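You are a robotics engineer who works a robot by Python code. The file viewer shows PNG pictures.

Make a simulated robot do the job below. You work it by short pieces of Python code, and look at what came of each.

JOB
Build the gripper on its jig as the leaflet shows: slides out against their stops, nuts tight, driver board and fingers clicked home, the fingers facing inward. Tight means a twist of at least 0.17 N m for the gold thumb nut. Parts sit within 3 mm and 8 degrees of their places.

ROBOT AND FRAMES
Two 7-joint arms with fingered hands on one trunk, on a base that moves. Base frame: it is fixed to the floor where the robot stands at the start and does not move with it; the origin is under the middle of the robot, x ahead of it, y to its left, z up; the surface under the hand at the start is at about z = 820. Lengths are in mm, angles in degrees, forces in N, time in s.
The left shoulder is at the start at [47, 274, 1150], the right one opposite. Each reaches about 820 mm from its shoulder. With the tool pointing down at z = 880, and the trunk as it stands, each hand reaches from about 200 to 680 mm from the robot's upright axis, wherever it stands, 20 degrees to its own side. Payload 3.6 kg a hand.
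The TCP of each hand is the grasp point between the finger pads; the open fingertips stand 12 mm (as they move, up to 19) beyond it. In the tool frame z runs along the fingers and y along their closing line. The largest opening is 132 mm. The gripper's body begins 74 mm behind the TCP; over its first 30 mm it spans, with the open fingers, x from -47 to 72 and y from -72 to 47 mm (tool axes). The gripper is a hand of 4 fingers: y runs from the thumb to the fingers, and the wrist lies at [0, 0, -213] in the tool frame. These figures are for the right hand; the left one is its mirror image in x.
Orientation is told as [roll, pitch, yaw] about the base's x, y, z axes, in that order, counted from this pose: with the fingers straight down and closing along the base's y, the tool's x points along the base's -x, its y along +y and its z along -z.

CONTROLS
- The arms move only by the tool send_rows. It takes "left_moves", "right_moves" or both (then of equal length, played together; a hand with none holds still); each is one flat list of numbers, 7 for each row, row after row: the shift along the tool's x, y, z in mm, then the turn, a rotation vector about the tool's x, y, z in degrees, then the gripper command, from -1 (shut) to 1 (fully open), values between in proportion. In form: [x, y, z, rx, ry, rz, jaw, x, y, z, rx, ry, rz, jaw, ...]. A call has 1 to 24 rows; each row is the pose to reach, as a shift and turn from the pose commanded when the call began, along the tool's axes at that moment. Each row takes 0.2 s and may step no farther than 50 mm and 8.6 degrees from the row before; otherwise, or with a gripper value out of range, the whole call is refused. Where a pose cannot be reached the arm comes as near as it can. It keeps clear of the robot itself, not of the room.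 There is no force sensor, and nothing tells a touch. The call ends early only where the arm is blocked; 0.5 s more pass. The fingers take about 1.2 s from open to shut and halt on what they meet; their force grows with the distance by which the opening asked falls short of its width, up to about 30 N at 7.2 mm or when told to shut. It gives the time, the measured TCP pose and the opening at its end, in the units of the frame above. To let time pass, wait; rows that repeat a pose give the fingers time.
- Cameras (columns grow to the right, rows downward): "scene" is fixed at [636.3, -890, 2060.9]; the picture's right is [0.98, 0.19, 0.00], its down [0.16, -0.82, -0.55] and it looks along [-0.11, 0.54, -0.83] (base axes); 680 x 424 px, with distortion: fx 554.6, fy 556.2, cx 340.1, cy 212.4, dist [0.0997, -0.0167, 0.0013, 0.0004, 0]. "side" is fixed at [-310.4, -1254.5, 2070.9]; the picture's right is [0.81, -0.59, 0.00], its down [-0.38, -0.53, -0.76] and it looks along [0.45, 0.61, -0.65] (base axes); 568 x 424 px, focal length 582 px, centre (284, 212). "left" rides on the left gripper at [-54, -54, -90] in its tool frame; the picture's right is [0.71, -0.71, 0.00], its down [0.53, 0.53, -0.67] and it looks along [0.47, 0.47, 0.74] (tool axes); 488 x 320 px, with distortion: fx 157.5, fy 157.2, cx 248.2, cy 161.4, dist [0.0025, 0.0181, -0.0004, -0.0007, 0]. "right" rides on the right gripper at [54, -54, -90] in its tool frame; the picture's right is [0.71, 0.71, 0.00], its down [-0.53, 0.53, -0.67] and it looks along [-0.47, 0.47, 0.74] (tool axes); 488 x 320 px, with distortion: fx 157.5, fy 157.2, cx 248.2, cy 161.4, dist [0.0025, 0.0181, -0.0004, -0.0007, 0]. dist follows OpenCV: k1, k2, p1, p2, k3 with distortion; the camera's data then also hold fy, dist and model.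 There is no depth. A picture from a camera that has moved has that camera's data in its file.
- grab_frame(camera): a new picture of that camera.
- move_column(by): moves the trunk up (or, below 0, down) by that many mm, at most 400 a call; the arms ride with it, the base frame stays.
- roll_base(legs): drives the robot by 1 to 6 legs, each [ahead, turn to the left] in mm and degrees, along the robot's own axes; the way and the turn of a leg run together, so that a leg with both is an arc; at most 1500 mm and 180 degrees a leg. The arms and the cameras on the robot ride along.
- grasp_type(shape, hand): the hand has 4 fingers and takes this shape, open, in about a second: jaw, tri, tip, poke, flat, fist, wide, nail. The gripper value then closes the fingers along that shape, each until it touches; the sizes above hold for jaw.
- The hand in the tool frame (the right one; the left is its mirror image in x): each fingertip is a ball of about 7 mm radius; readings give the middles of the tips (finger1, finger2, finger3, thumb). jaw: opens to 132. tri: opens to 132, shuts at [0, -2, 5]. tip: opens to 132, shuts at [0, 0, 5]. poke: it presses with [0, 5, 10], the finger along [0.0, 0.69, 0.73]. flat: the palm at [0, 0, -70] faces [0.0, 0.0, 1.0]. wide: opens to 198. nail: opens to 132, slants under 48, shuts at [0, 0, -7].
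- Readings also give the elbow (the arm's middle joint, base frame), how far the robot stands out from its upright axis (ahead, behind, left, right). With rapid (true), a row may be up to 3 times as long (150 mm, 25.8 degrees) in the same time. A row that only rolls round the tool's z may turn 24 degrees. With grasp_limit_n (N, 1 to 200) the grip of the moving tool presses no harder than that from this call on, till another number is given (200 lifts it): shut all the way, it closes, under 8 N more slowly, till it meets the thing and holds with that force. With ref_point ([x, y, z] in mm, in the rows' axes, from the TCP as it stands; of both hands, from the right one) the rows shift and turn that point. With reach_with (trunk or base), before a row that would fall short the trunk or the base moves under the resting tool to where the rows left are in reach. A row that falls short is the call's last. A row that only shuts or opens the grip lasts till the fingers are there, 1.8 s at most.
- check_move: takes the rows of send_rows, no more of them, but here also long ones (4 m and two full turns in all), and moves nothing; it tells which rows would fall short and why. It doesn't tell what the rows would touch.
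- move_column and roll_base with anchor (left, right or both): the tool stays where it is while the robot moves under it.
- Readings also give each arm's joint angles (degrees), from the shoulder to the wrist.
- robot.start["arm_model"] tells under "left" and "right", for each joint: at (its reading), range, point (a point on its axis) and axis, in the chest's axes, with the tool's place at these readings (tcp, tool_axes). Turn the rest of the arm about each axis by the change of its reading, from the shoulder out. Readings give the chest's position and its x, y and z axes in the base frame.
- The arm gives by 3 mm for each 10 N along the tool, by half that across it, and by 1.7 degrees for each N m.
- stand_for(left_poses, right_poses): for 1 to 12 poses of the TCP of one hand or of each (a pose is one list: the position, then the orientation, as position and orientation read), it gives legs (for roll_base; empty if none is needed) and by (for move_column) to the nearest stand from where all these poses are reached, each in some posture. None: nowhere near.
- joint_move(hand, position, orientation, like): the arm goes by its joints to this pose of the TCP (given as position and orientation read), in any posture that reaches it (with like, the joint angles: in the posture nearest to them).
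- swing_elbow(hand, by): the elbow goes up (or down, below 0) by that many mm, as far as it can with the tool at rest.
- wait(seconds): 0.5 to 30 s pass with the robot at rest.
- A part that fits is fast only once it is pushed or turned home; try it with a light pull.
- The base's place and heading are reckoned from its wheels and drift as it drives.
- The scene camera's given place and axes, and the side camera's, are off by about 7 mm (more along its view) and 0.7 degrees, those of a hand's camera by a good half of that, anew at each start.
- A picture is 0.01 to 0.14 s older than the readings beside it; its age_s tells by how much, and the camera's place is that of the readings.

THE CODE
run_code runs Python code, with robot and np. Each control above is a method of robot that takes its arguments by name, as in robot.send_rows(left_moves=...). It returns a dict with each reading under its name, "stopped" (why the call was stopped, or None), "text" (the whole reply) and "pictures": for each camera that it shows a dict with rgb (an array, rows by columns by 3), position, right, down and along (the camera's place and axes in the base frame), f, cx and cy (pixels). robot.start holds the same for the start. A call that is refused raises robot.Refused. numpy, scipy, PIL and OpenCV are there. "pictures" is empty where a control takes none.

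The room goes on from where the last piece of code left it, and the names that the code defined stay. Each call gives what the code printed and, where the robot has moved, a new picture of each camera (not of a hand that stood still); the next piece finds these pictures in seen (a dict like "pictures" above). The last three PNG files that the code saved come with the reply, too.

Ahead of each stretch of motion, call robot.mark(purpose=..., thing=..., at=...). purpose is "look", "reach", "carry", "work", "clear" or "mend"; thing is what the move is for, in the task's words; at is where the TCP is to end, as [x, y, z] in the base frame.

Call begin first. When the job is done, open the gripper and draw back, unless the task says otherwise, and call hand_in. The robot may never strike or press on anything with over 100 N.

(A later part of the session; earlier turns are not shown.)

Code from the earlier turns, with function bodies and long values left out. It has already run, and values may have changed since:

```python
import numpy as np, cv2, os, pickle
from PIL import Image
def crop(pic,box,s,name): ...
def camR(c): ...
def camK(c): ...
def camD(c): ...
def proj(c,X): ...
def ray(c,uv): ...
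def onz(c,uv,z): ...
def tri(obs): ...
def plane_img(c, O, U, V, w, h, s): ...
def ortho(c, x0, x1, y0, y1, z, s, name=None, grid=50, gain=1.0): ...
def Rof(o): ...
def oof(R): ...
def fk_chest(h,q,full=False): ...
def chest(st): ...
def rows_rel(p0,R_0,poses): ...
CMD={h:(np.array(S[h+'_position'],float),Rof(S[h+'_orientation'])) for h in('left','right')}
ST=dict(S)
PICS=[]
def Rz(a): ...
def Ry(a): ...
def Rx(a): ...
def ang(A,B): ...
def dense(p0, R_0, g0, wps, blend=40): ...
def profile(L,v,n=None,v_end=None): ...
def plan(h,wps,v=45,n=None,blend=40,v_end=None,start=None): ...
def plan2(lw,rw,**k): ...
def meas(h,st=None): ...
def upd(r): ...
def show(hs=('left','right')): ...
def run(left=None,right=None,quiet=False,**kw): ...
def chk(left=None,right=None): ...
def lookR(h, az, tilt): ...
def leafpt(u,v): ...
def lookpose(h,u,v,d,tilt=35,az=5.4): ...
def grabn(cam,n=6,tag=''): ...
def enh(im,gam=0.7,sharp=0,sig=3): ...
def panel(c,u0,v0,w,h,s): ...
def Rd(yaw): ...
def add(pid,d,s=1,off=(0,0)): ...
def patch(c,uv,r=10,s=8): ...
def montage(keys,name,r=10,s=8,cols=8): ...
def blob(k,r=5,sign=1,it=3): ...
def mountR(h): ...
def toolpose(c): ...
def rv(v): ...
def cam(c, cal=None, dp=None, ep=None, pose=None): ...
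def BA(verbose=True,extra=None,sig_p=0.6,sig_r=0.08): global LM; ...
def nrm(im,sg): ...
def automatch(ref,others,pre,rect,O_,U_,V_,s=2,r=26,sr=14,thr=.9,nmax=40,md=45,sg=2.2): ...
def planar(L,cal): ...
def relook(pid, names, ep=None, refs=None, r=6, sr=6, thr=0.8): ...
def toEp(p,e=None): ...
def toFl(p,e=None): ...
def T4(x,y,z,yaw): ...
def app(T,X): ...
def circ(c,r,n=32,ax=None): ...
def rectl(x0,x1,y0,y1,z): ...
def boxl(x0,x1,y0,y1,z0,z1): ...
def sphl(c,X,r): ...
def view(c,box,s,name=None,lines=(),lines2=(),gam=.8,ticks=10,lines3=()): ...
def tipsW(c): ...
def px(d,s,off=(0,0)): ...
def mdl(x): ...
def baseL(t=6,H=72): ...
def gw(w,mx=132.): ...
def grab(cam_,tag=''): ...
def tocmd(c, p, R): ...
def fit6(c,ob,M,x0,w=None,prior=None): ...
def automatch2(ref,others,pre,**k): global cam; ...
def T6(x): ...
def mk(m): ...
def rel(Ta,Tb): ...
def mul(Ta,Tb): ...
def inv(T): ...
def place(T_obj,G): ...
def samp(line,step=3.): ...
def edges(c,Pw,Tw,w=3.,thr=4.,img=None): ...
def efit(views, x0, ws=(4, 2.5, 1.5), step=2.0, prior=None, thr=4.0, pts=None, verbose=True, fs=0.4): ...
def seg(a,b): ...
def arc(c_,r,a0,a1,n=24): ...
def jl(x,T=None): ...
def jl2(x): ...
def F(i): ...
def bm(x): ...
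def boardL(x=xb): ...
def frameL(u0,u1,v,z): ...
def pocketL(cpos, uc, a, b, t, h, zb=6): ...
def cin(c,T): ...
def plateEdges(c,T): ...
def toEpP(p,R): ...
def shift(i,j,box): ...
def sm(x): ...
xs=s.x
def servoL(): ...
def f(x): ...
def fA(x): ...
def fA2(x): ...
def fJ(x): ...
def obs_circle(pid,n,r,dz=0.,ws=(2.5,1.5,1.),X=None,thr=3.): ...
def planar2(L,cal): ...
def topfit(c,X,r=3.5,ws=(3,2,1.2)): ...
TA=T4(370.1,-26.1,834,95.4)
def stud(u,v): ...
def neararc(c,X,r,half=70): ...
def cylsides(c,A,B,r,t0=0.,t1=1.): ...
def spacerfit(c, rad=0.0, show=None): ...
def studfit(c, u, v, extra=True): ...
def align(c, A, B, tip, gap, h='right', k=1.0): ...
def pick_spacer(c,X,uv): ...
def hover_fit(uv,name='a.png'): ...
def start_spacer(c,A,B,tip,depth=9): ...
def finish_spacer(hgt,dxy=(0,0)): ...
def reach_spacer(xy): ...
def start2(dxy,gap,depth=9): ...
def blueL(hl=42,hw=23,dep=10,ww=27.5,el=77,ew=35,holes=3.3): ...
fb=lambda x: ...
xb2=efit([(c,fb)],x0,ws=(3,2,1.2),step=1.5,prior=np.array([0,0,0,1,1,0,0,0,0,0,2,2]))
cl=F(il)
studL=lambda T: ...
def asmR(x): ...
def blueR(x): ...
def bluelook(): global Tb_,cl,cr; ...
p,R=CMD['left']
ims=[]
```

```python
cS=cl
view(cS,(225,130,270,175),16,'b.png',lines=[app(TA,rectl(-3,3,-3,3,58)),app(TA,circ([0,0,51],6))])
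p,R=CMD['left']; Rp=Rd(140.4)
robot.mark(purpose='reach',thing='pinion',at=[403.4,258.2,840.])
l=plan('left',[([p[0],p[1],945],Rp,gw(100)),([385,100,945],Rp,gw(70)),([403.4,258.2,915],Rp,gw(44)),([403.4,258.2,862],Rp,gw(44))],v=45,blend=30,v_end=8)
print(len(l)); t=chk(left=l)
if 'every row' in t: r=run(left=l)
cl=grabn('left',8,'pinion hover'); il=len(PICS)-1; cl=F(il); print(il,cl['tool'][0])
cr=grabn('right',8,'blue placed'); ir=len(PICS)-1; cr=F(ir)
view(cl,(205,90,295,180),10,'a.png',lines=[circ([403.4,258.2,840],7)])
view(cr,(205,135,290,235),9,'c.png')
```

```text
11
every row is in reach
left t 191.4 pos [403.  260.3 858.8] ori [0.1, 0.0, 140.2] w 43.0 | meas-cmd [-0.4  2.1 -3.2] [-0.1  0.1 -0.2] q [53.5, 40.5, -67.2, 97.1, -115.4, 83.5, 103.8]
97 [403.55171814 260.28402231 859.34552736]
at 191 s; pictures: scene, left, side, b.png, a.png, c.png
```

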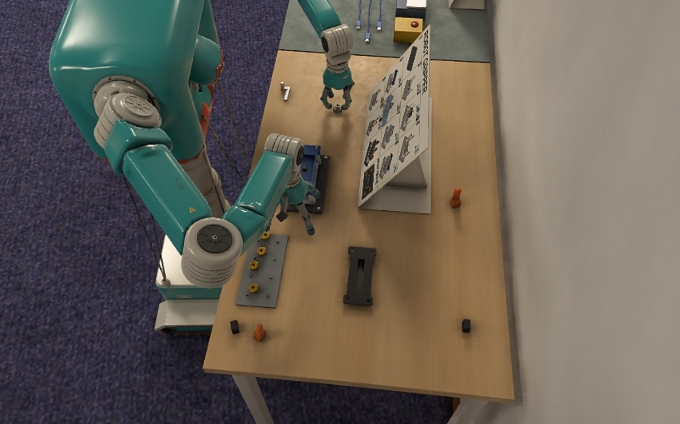

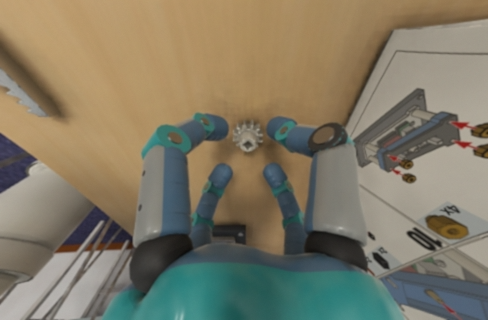

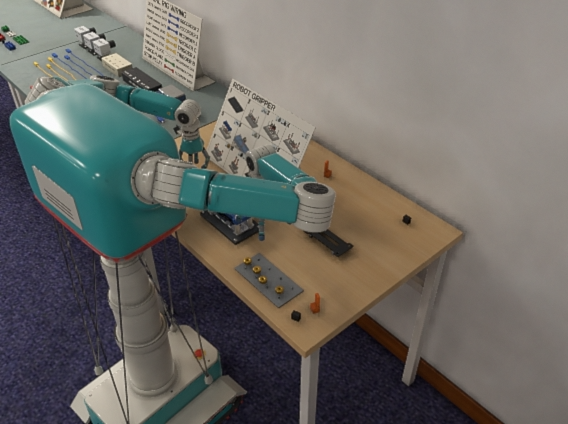

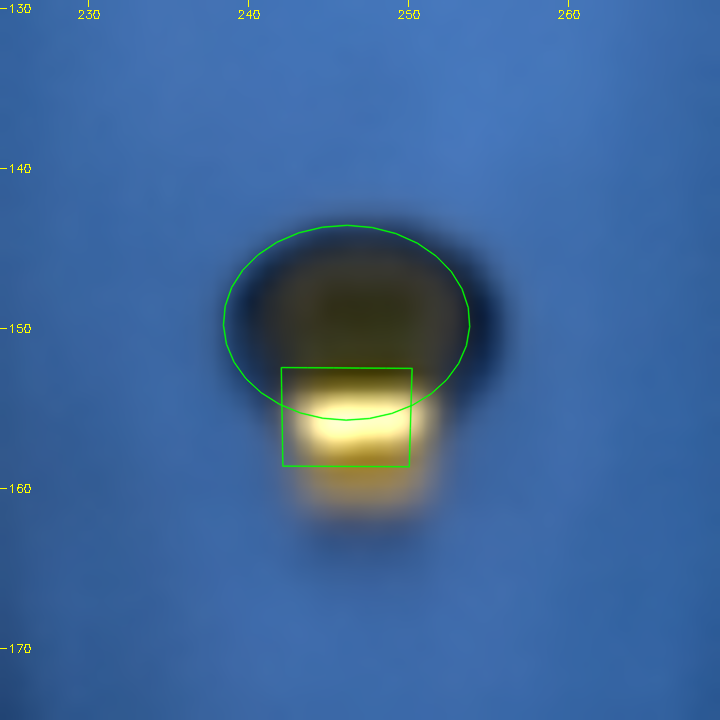

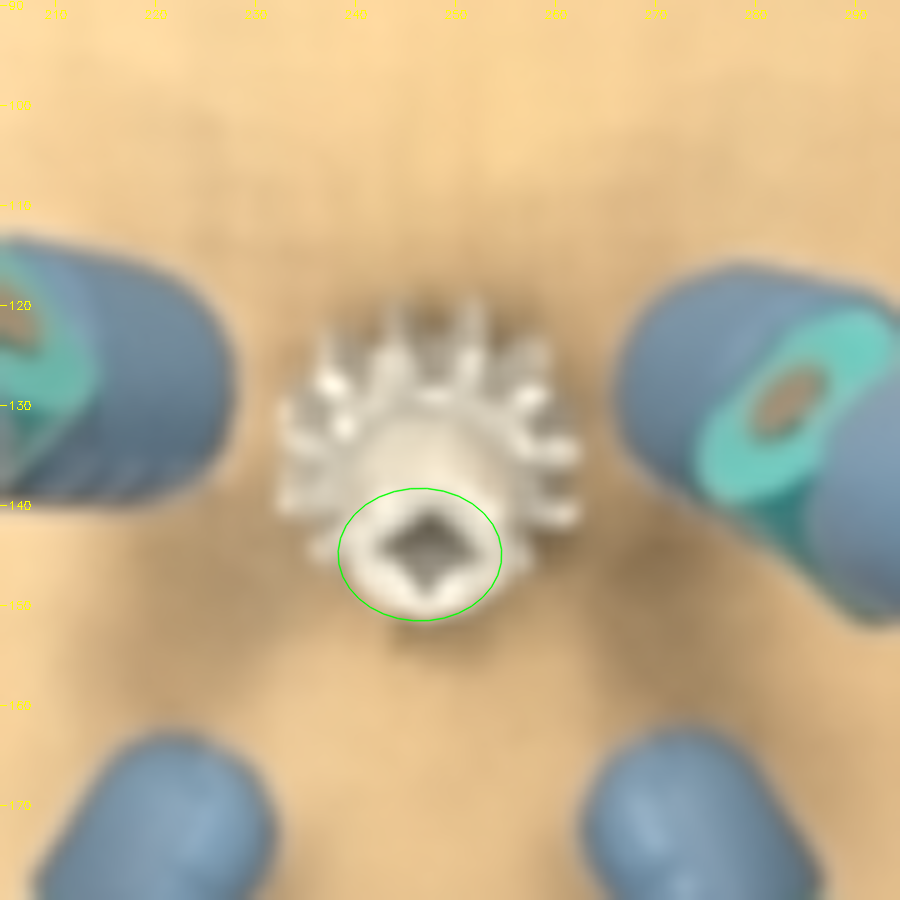

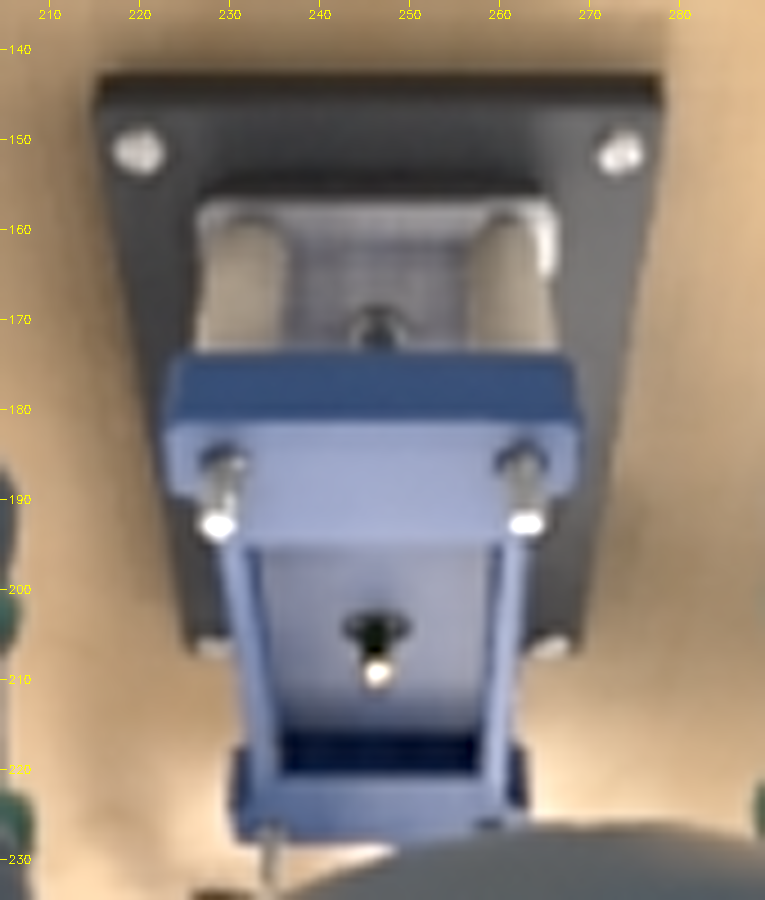

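```python
def gearL(z=0,r0=9.6,r1=14,idx=range(12),wt=.7,wr=1.9):
    L=[]
    for k in idx:
        Rk=Rz(30*k); L+=[np.array([[r0,-wr,z],[r1,-wt,z],[r1,wt,z],[r0,wr,z]])@Rk.T]
    return L
def pinL(hg=9,ht=20,sq=3.3,rh=7):
    return gearL(hg)+[circ([0,0,ht],rh),rectl(-sq,sq,-sq,sq,ht)]
xp_=efit([(cl,lambda x:[app(T4(x[0],x[1],840.5,x[2]),rectl(-x[3],x[3],-x[3],x[3],0))])],[404,258,95.4+45,3.2],ws=(2,1.2,1),step=.6)
Tpn=T4(xp_[0],xp_[1],821,xp_[2])
a=view(cl,(225,110,270,160),14,lines=[app(Tpn,l) for l in pinL(9,19.5)],lines2=[app(Tpn,l) for l in gearL(0,idx=[9,10,11,0])])
b=ortho(cl,xp_[0]-22,xp_[0]+22,xp_[1]-25,xp_[1]+25,830,14,grid=10)
print(a.shape,b.shape); 
Image.fromarray(np.hstack([a[:616],b[:616]])).save('a.png')
ims=[]
for i in (11,31,65):
    c=F(i); q=proj(c,[[404,258,830]])[0]; ims.append(view(c,(q[0]-14,q[1]-14,q[0]+14,q[1]+14),16,lines=[app(Tpn,l) for l in pinL(9,19.5)[-2:]]+[app(Tpn,circ([0,0,9],14))])[:430,:430])
Image.fromarray(np.hstack(ims)).save('b.png')
```

```text
efit [404.05, 259.28, 136.07, 3.25] n 43 / 43 med 0.13 rms 0.19 sd [0.09, 0.09, 2.07, 0.07]
(700, 630, 3) (616, 700, 3)
at 191 s; pictures: a.png, b.png
```

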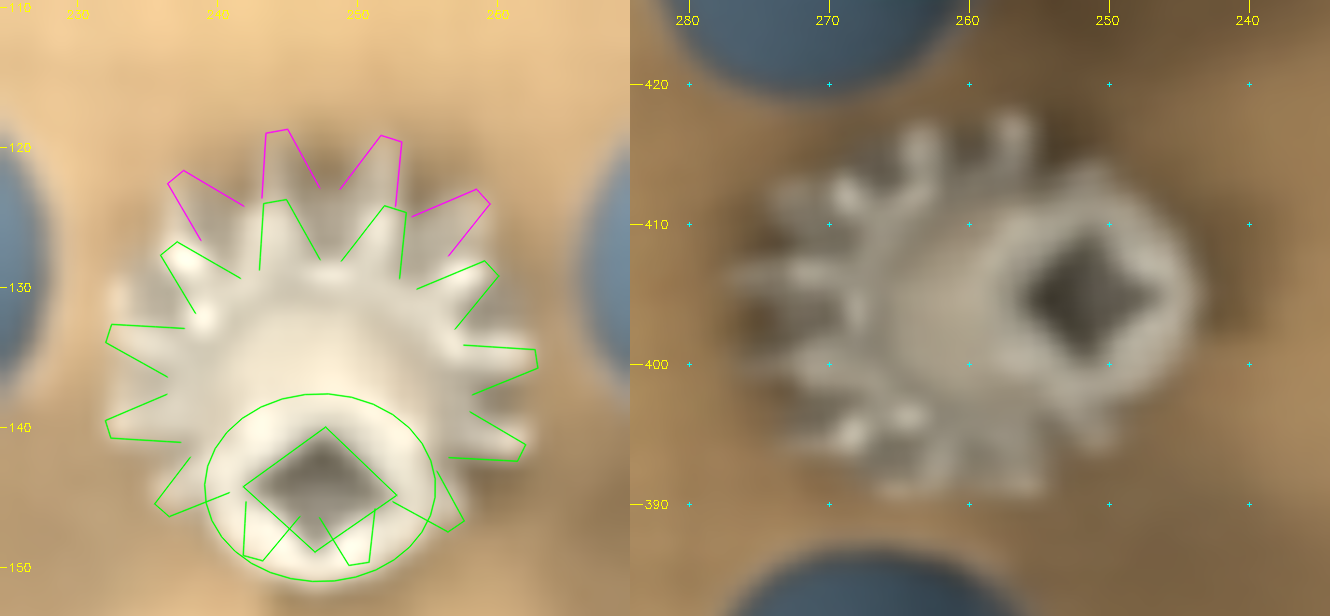

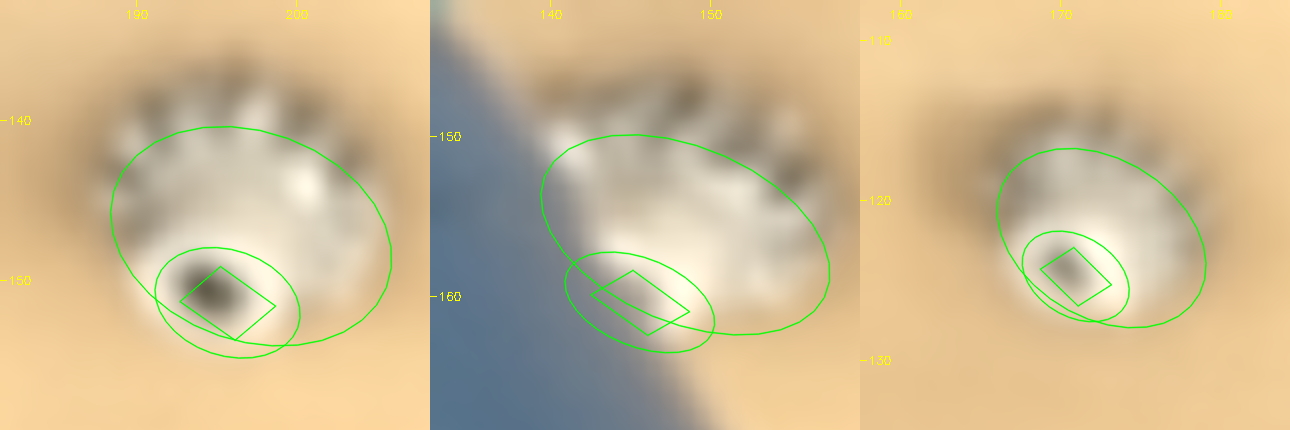

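```python
def fp(x):
    T=T4(x[0],x[1],821,x[2]); return [app(T,l) for l in gearL(x[3],r1=x[6],idx=[6,7,8,9,10,11,0,1,2,3])+[rectl(-x[5],x[5],-x[5],x[5],x[4])]+[arc([0,0,x[4]],x[7],60,200)]]
# tooth phase by the 12th harmonic of the brightness round the gear's top
for hg in (7,8,9,10,11):
  for dy in (0,):
    th=np.radians(np.arange(-25,215,1.)); out=[]
    for r_ in (11.5,12.5):
        X=np.c_[404.05+r_*np.cos(th),259.28+r_*np.sin(th),np.full(len(th),821.+hg)]
        q=proj(cl,X).astype(np.float32); b=cv2.remap(cl['f32'][...,2],q[None,:,0],q[None,:,1],cv2.INTER_CUBIC)[0]
        b=b-np.convolve(np.pad(b,15,'edge'),np.ones(31)/31,'valid')
        z=[(b*np.exp(12j*th))[m].mean() for m in (slice(0,60),slice(60,120),slice(120,180),slice(180,240),slice(0,240))]
        out.append([(round(np.degrees(np.angle(k))/12%30,1),round(abs(k),1)) for k in z])
    print(hg,out)
```

```text
7 [[(np.float64(14.0), np.float64(13.9)), (np.float64(16.2), np.float64(13.8)), (np.float64(19.8), np.float64(14.5)), (np.float64(21.2), np.float64(7.1)), (np.float64(17.4), np.float64(10.4))], [(np.float64(13.8), np.float64(14.7)), (np.float64(17.1), np.float64(9.9)), (np.float64(19.3), np.float64(13.9)), (np.float64(19.5), np.float64(6.5)), (np.float64(17.1), np.float64(9.8))]]
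8 [[(np.float64(16.6), np.float64(14.3)), (np.float64(17.8), np.float64(14.8)), (np.float64(18.6), np.float64(12.6)), (np.float64(18.0), np.float64(6.7)), (np.float64(17.6), np.float64(11.9))], [(np.float64(16.6), np.float64(15.8)), (np.float64(18.3), np.float64(13.5)), (np.float64(18.1), np.float64(15.1)), (np.float64(16.6), np.float64(6.8)), (np.float64(17.5), np.float64(12.6))]]
9 [[(np.float64(19.4), np.float64(14.2)), (np.float64(19.2), np.float64(14.4)), (np.float64(17.6), np.float64(10.1)), (np.float64(14.5), np.float64(6.7)), (np.float64(18.3), np.float64(10.7))], [(np.float64(19.5), np.float64(16.2)), (np.float64(19.7), np.float64(15.7)), (np.float64(16.8), np.float64(14.2)), (np.float64(13.5), np.float64(7.5)), (np.float64(18.1), np.float64(12.1))]]
10 [[(np.float64(22.5), np.float64(14.0)), (np.float64(20.6), np.float64(12.9)), (np.float64(17.0), np.float64(7.4)), (np.float64(11.1), np.float64(7.4)), (np.float64(19.6), np.float64(7.2))], [(np.float64(22.5), np.float64(16.1)), (np.float64(21.1), np.float64(16.1)), (np.float64(15.6), np.float64(11.7)), (np.float64(10.6), np.float64(8.4)), (np.float64(19.3), np.float64(8.4))]]
11 [[(np.float64(25.7), np.float64(14.3)), (np.float64(22.4), np.float64(9.9)), (np.float64(16.5), np.float64(4.8)), (np.float64(8.1), np.float64(8.0)), (np.float64(23.5), np.float64(3.7))], [(np.float64(25.7), np.float64(15.8)), (np.float64(22.5), np.float64(14.4)), (np.float64(14.4), np.float64(8.3)), (np.float64(8.0), np.float64(8.7)), (np.float64(22.7), np.float64(4.2))]]
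at 191 s; pictures: none, as the robot has not moved
```

```python
def pinfit(c,x0,prior=(0,0,.5,.3),ws=(2,1.3,1),tilt=False):
    # x: hub top centre and yaw
    def f(x):
        T=T4(*x); return [app(T,l) for l in [rectl(-3.25,3.25,-3.25,3.25,0)]]
    return efit([(c,f)],x0,ws=ws,step=.5,prior=np.array(prior))
p=np.array([404.0,258.6,842.2]); p0=CMD['left'][0]
run(left=[(p0+(p-p0)*[1,1,.5],Rp,gw(38)),(p+[0,0,2],Rp,gw(32)),(p,Rp,gw(28))])
cl=grabn('left',6,'pinion grasp'); il=len(PICS)-1; cl=F(il); print(il,cl['tool'][0])
x=pinfit(cl,[404.05,259.28,840.5,137.7],prior=(0,0,3,.3)); print('tool-hub',cl['tool'][0]-x[:3])
Tpn=T4(x[0],x[1],x[2]-19.5,137.7)
view(cl,(215,120,280,185),12,'a.png',lines=[app(Tpn,l) for l in pinL(8.3,19.5)],lines2=[app(Tpn,l) for l in gearL(0,idx=[9,10,11,0])]); print(ST['left_fingertips'])
```

```text
left t 192.5 pos [404.1 259.7 839.3] ori [0.1, 0.0, 140.3] w 28.8 | meas-cmd [ 0.1  1.1 -2.9] [-0.1  0.1 -0.1] q [52.3, 39.2, -68.3, 94.5, -117.0, 81.5, 102.8]
99 [404.21262487 259.16599371 839.96524768]
efit [404.63, 258.61, 840.53, 135.92] n 52 / 52 med 0.14 rms 0.25 sd [0.08, 0.15, 0.14, 1.57]
tool-hub [-0.41821009  0.56060215 -0.5695125 ]
[[-20.7, -0.3, 5.4], [0.4, 20.0, 5.4], [19.2, -0.9, 3.7], [-0.3, -21.0, 5.3]]
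at 193 s; pictures: scene, left, side, a.png
```

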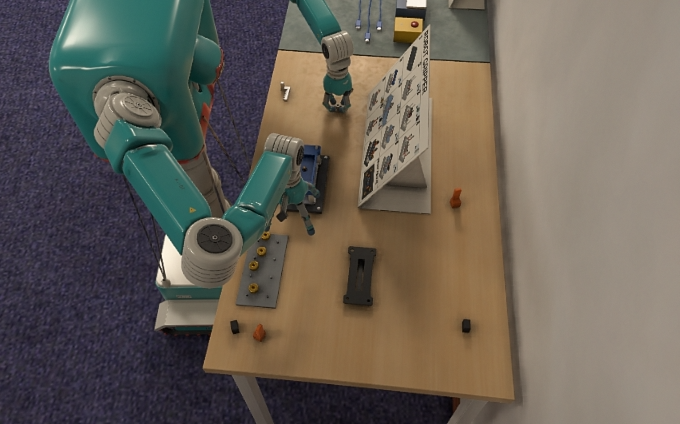

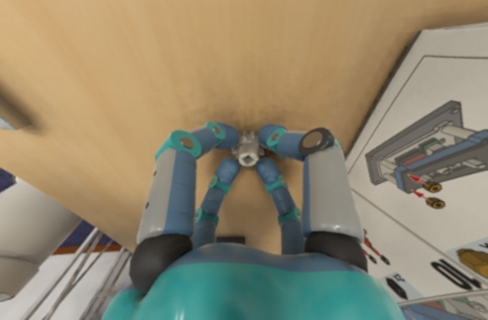

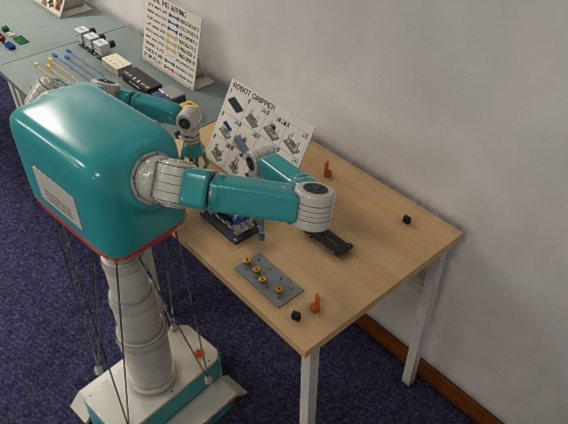

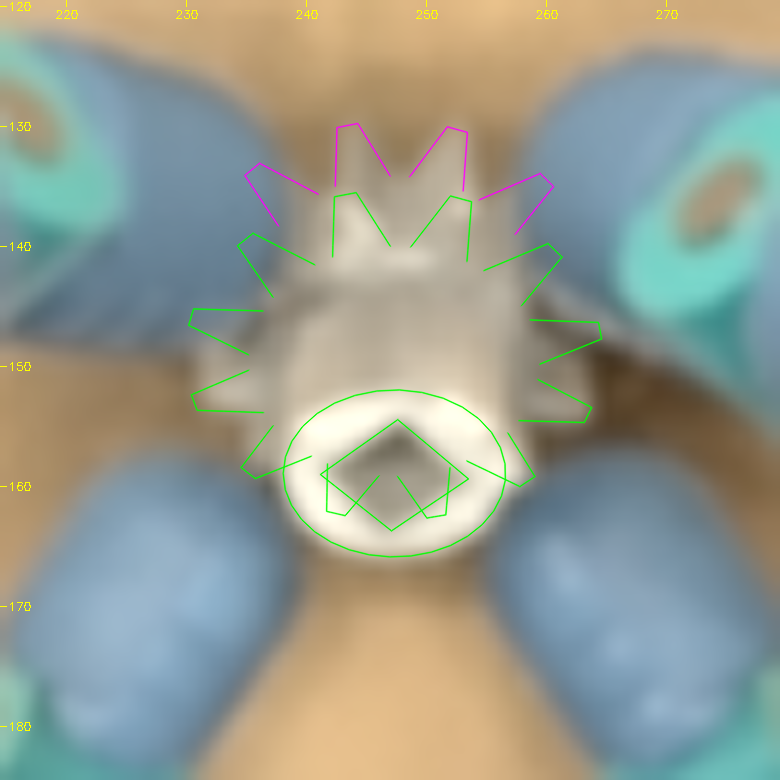

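```python
p=CMD['left'][0]+[0.3,-0.3,1.7]
run(left=[(p,Rp,gw(28)),(p,Rp,-1),(p,Rp,-1),(p,Rp,-1)],grasp_limit_n=10); print(ST['left_fingertips'])
robot.mark(purpose='carry',thing='pinion',at=[370.,-26.,906.])
run(left=plan('left',[(p+[0,-2,30],Rp,-1)],v=10)); print(ST['left_fingertips'])
cl=grabn('left',6,'pinion lifted'); il=len(PICS)-1; cl=F(il); print(il,cl['tool'][0])
x=pinfit(cl,[*(cl['tool'][0]-[0,0,1.2]),137.7],prior=(0,0,3,.3)); print('tool-hub',cl['tool'][0]-x[:3])
Tpn=T4(x[0],x[1],x[2]-19.5,137.7)
a=view(cl,(215,120,280,185),10,lines=[app(Tpn,l) for l in pinL(8.3,19.5)],lines2=[app(Tpn,l) for l in gearL(0,idx=[9,10,11,0])])
Image.fromarray(np.hstack([a,view(cl,(215,120,280,185),10)])).save('a.png')
```

```text
left t 194.2 pos [403.3 258.8 842.5] ori [0.0, 0.0, 140.3] w 11.9 | meas-cmd [-1.   0.5 -1.4] [ 0.   0.  -0.1] q [52.5, 39.2, -68.2, 94.6, -116.8, 81.8, 103.0]
[[-11.6, 0.4, 3.9], [0.4, 12.9, 3.7], [11.9, 0.5, 4.6], [0.6, -9.4, 5.1]]
left t 195.7 pos [405.  255.7 871.8] ori [0.1, 0.0, 140.3] w 11.9 | meas-cmd [ 0.7 -0.6 -2.1] [-0.1  0.1 -0.1] q [54.6, 40.4, -66.5, 97.9, -114.5, 85.0, 104.6]
[[-11.6, 0.4, 3.9], [0.4, 12.9, 3.7], [11.9, 0.5, 4.6], [0.6, -9.4, 5.1]]
100 [405.23687149 255.26119123 872.07855424]
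efit [405.26, 255.81, 870.9, 140.86] n 51 / 52 med 0.13 rms 0.26 sd [0.08, 0.14, 0.14, 1.78]
tool-hub [-0.02621568 -0.54990711  1.17970149]
at 196 s; pictures: scene, left, side, a.png
```

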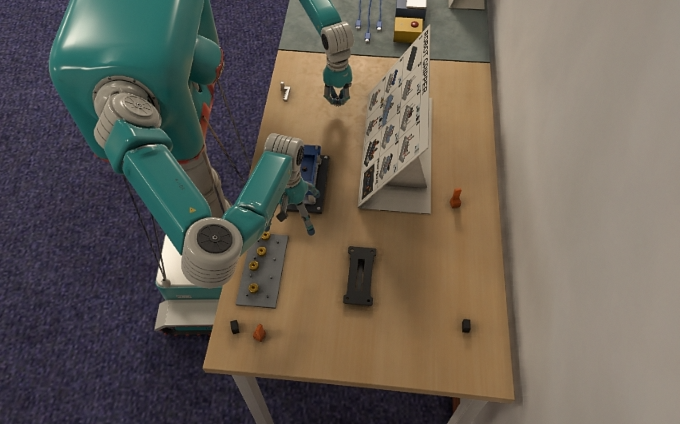

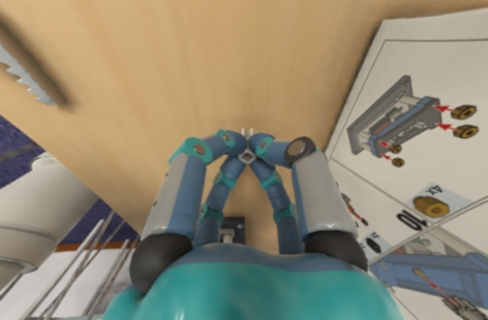

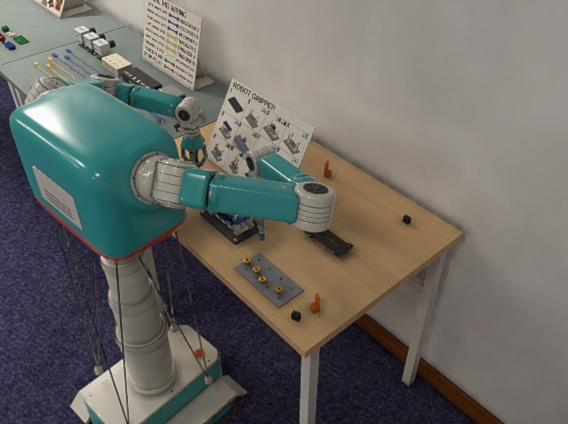

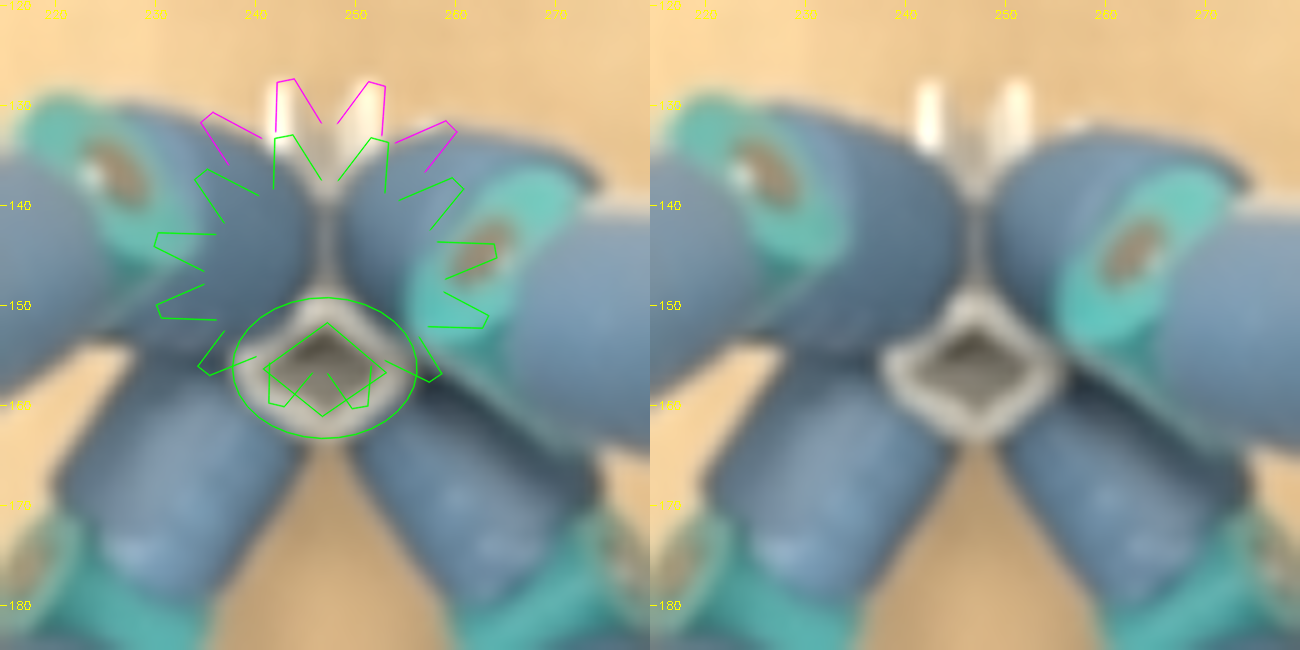

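```python
Gp=rel(cl['tool'],T4(x[0],x[1],x[2],140.5)); print(Gp[0])
Rq=Rd(95.2); p=CMD['left'][0]; pe=np.array([370.6,-26.4,924.])
l=plan('left',[([402,235,935],Rd(135),-1),([372,10,946],Rq,-1),([pe[0],pe[1],940],Rq,-1),(pe,Rq,-1)],v=40,blend=25,v_end=4)
print(len(l)); t=chk(left=l)
if 'every row' in t: r=run(left=l)
def pinlook():
    global cl,cr,Tbp,Tpin
    cl=grabn('left',6,'pinion over shaft'); il=len(PICS)-1; cl=F(il)
    cr=grabn('right',6,'pinion over shaft'); ir=len(PICS)-1; cr=F(ir); print(il,ir)
    f=lambda x:[app(T4(*x),l) for l in blueL(*xb2[6:],holes=0)[:-1]+[circ([a,b,12.5],2.3) for a in(-66,66) for b in(-25,25)]]
    x=efit([(cl,f)],[370.6,-26.4,895,95.4],ws=(3,2,1.2),step=1.5); Tbp=T4(*x)
    Tpin=mul(cl['tool'],Gp); print('bore bottom',app(Tpin,[0,0,-19.5]).round(2),'shaft',x[:3].round(2))
    view(cl,(120,20,380,230),4.5,'a.png',lines=f(x),lines2=[app(Tpin,l-[0,0,19.5]) for l in pinL(8.3,19.5)[-2:]+gearL(0)])
    view(cr,(220,185,272,240),14,'b.png',lines2=[app(Tpin,l-[0,0,19.5]) for l in [circ([0,0,0],14),circ([0,0,8.3],14)]],lines=[app(Tbp,rectl(-3,3,-3,3,0))])
pinlook()
```

```text
[-0.33109815 -0.44107955  1.17923854]
11
every row is in reach
left t 198.4 pos [369.5 -24.2 922.5] ori [0.1, 0.1, 95.3] w 12.8 | meas-cmd [-1.1  2.2 -1.5] [-0.1  0.1  0.1] q [73.2, 1.4, -74.2, 80.9, -110.8, 89.5, 85.6]
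101 102
efit [372.08, -27.65, 894.76, 95.45] n 269 / 452 med 0.28 rms 0.47 sd [0.06, 0.03, 0.13, 0.06]
bore bottom [370.93 -24.73 902.02] shaft [372.08 -27.65 894.76]
at 198 s; pictures: scene, left, side, a.png, b.png
```

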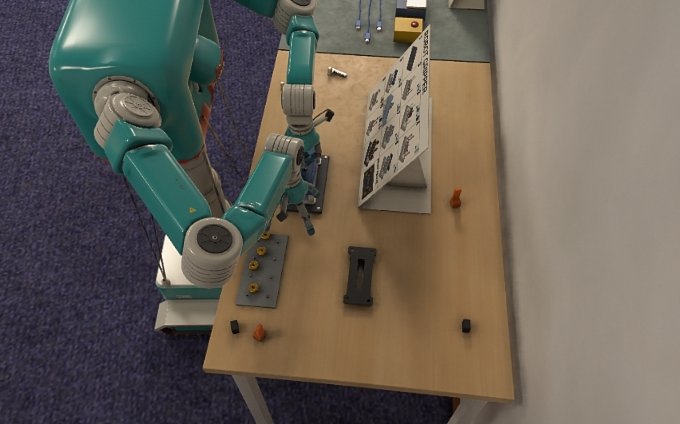

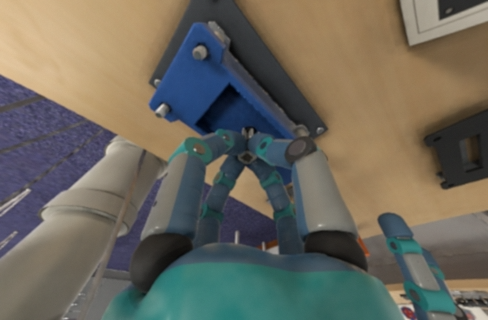

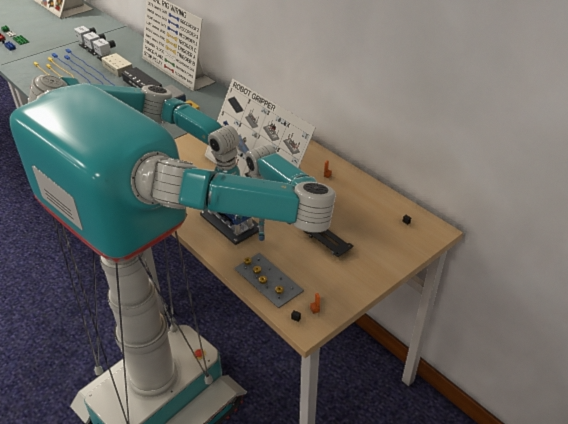

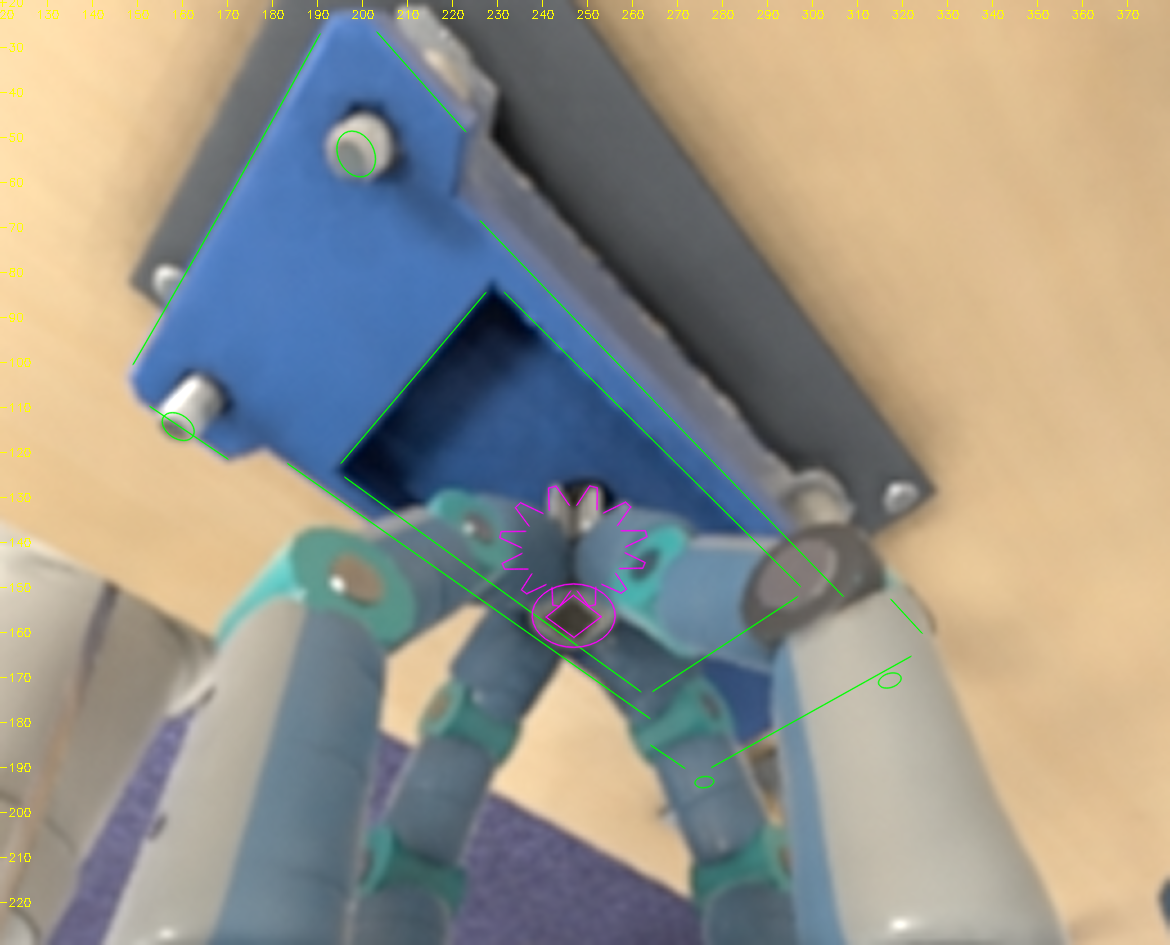

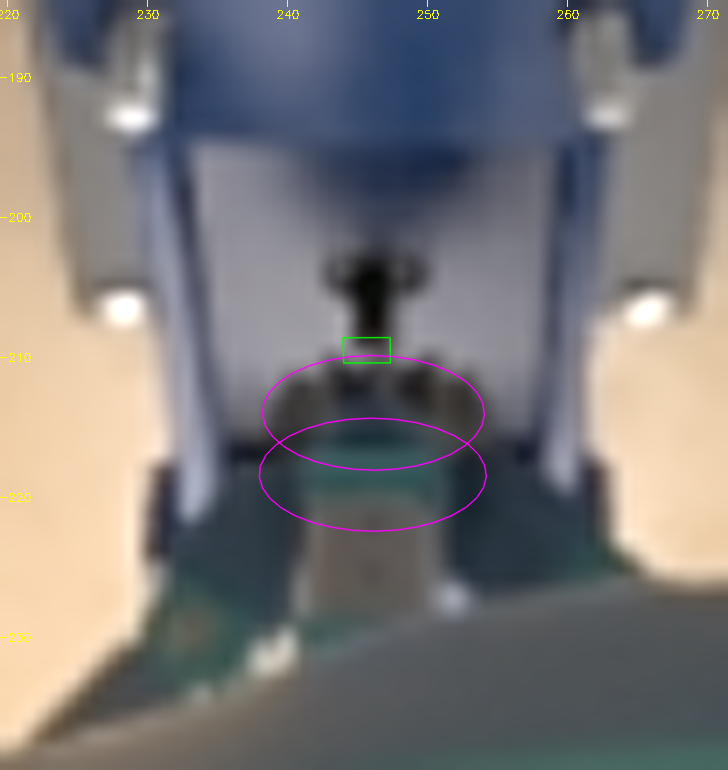

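```python
p,R=CMD['left']; p=p+[0.8,-2.3,-5]
run(left=[(p+[0,0,2.5],R,-1),(p,R,-1)]); pinlook()
```

```text
left t 199.3 pos [371.  -27.8 916.5] ori [-0.1, 0.1, 95.4] w 12.4 | meas-cmd [-0.4  0.9 -2.5] [-0.1 -0.1  0.2] q [73.0, 0.6, -74.6, 79.7, -111.2, 88.9, 85.5]
103 104
efit [372.0, -27.72, 894.31, 95.44] n 268 / 452 med 0.21 rms 0.42 sd [0.05, 0.03, 0.12, 0.05]
bore bottom [370.71 -28.2  896.09] shaft [372.   -27.72 894.31]
at 199 s; pictures: scene, left, side, a.png, b.png
```

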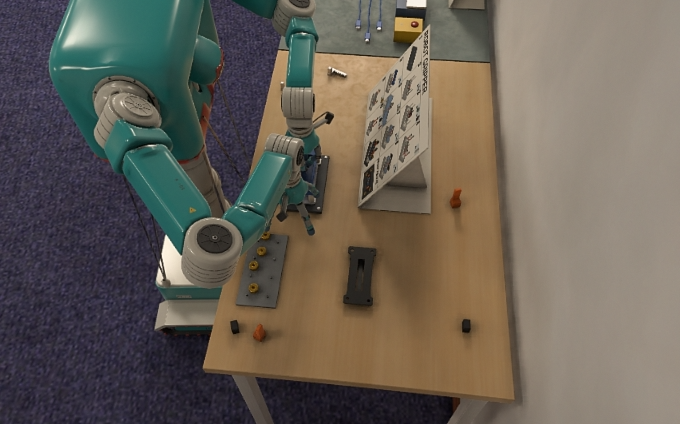

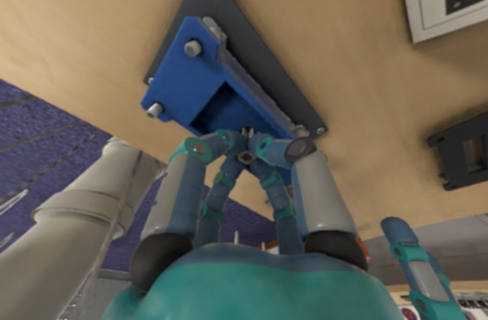

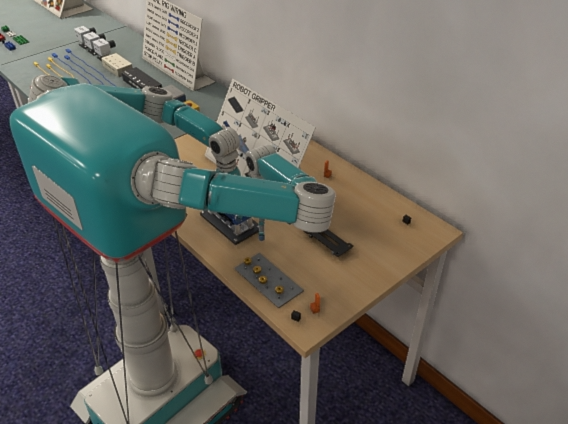

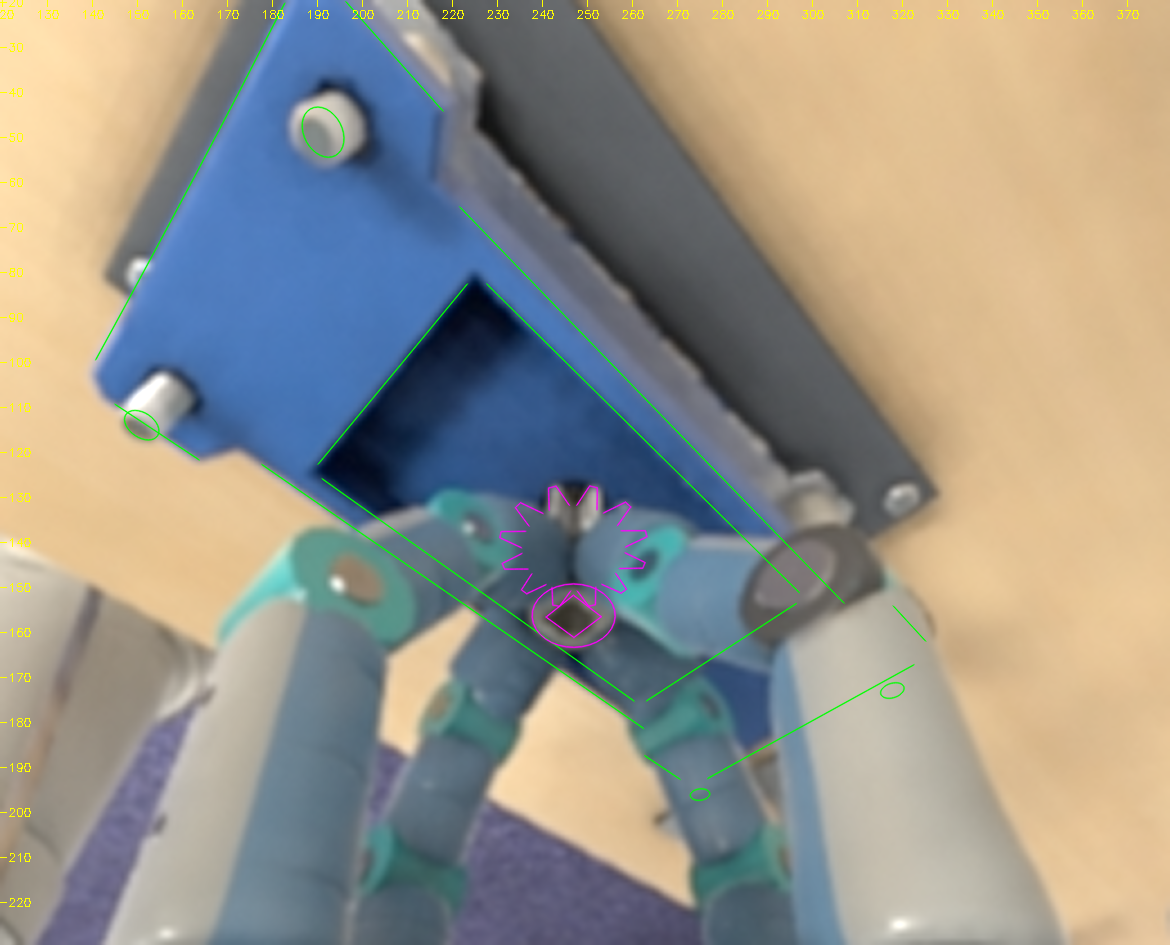

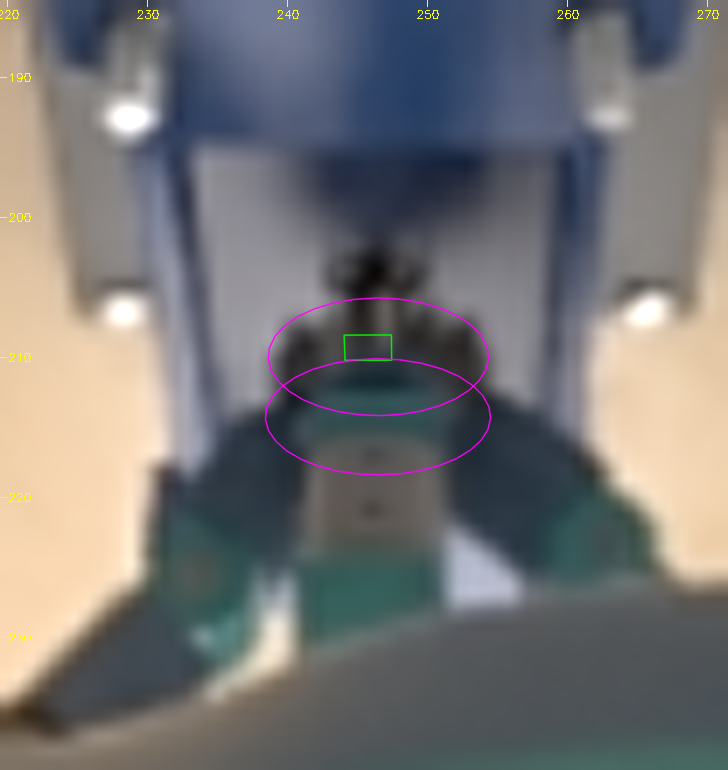

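```python
p,R=CMD['left']; p=p+[1.0,0.3,0]
run(left=[(p,R,-1),(p,R,-1),(p-[0,0,1.5],R,-1),(p-[0,0,3.5],R,-1),(p-[0,0,5.5],R,-1)]); pinlook(); print(ST['left_fingertips'])
x=pinfit(cl,[*Tpin[0],95.4],prior=(0,0,3,.3)); print('moved in hand',(x[:3]-Tpin[0]).round(2))
view(cl,(215,120,280,185),10,'a.png',lines2=[app(Tpin,l-[0,0,19.5]) for l in pinL(8.3,19.5)[-2:]+gearL(0)])
```

```text
left t 200.8 pos [372.6 -27.6 912.3] ori [-0.1, 0.1, 95.4] w 12.5 | meas-cmd [ 0.2  0.8 -1.2] [-0.1 -0.1  0.2] q [72.7, 0.3, -75.0, 78.8, -111.5, 88.3, 84.9]
105 106
efit [372.34, -26.14, 893.86, 95.65] n 262 / 452 med 0.31 rms 0.51 sd [0.07, 0.03, 0.11, 0.06]
bore bottom [372.96 -27.53 891.45] shaft [372.34 -26.14 893.86]
[[-11.6, 0.4, 3.9], [0.5, 11.5, 5.5], [11.4, 0.4, 3.9], [0.5, -10.3, 4.2]]
efit [372.13, -27.67, 910.98, 95.84] n 52 / 52 med 0.19 rms 0.26 sd [0.11, 0.12, 0.14, 1.13]
moved in hand [-0.8  -0.17  0.03]
at 201 s; pictures: scene, left, side, b.png, a.png
```

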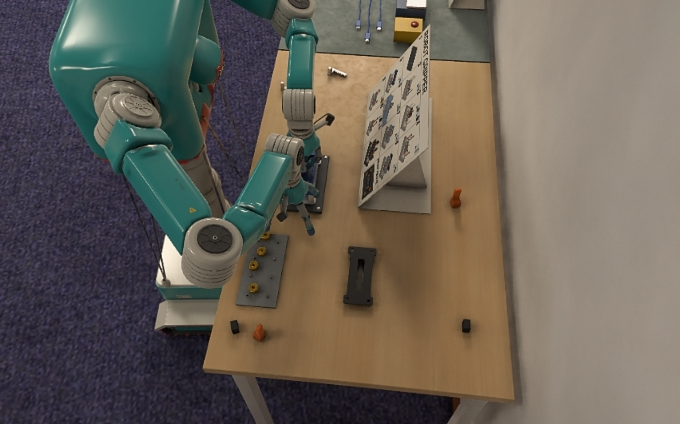

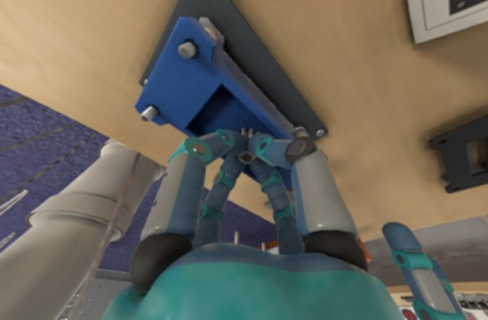

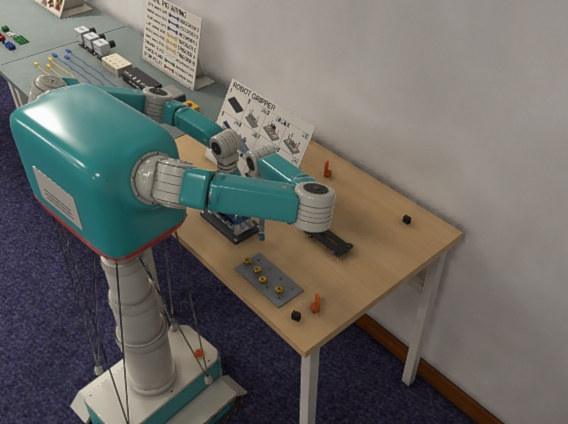

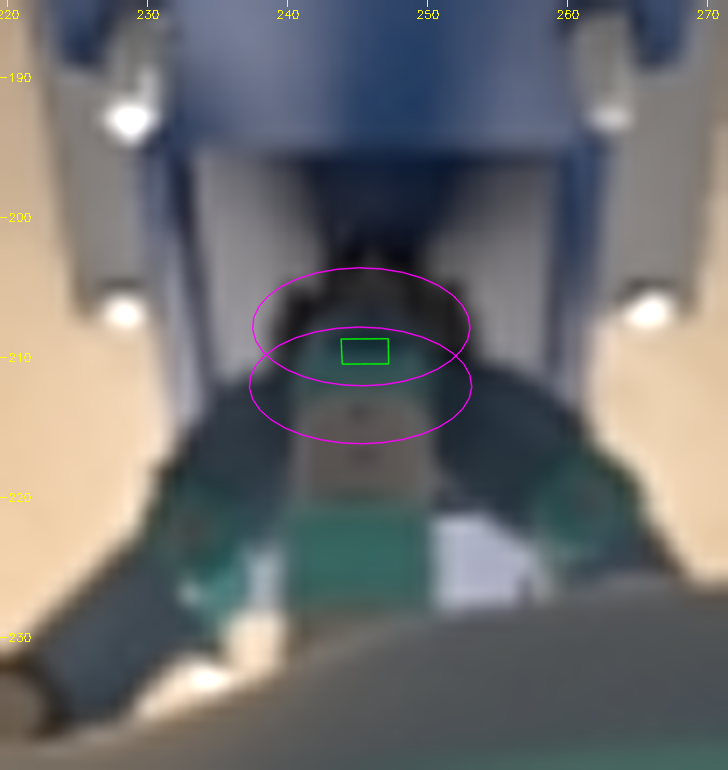

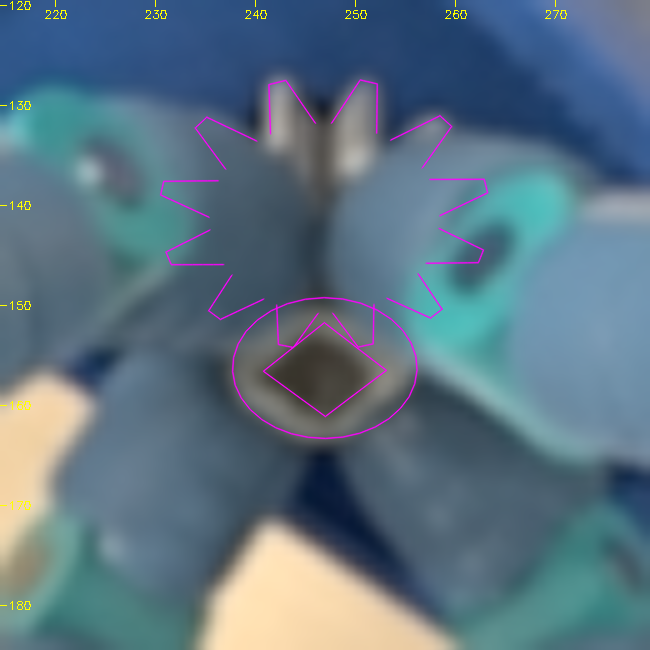

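```python
p,R=CMD['left']; p=p+[-0.4,0.5,0]
run(left=[(p-[0,0,2],R,-1),(p-[0,0,4.5],R,-1),(p-[0,0,7],R,-1)]); pinlook(); print(ST['left_fingertips'])
x=pinfit(cl,[*Tpin[0],95.4],prior=(0,0,3,.3)); print('moved in hand',(x[:3]-Tpin[0]).round(2))
view(cl,(215,120,280,185),10,'a.png',lines2=[app(Tpin,l-[0,0,19.5]) for l in pinL(8.3,19.5)[-2:]+gearL(0)])
```

```text
left t 201.9 pos [370.  -28.6 907.3] ori [-0.1, 0.2, 95.4] w 12.8 | meas-cmd [-2.  -0.7  0.8] [-0.2 -0.1  0.2] q [72.1, 0.3, -75.6, 78.8, -111.9, 87.7, 85.0]
107 108
efit [372.51, -25.29, 895.35, 95.43] n 219 / 452 med 0.37 rms 0.51 sd [0.06, 0.04, 0.11, 0.06]
bore bottom [371.07 -28.64 886.08] shaft [372.51 -25.29 895.35]
[[-11.6, 0.4, 3.9], [0.5, 11.5, 5.5], [11.4, 0.4, 3.9], [0.5, -10.3, 4.2]]
efit [370.21, -28.54, 905.58, 95.65] n 52 / 52 med 0.17 rms 0.29 sd [0.11, 0.12, 0.13, 1.11]
moved in hand [-0.82  0.05  0.  ]
at 202 s; pictures: scene, left, side, b.png, a.png
```

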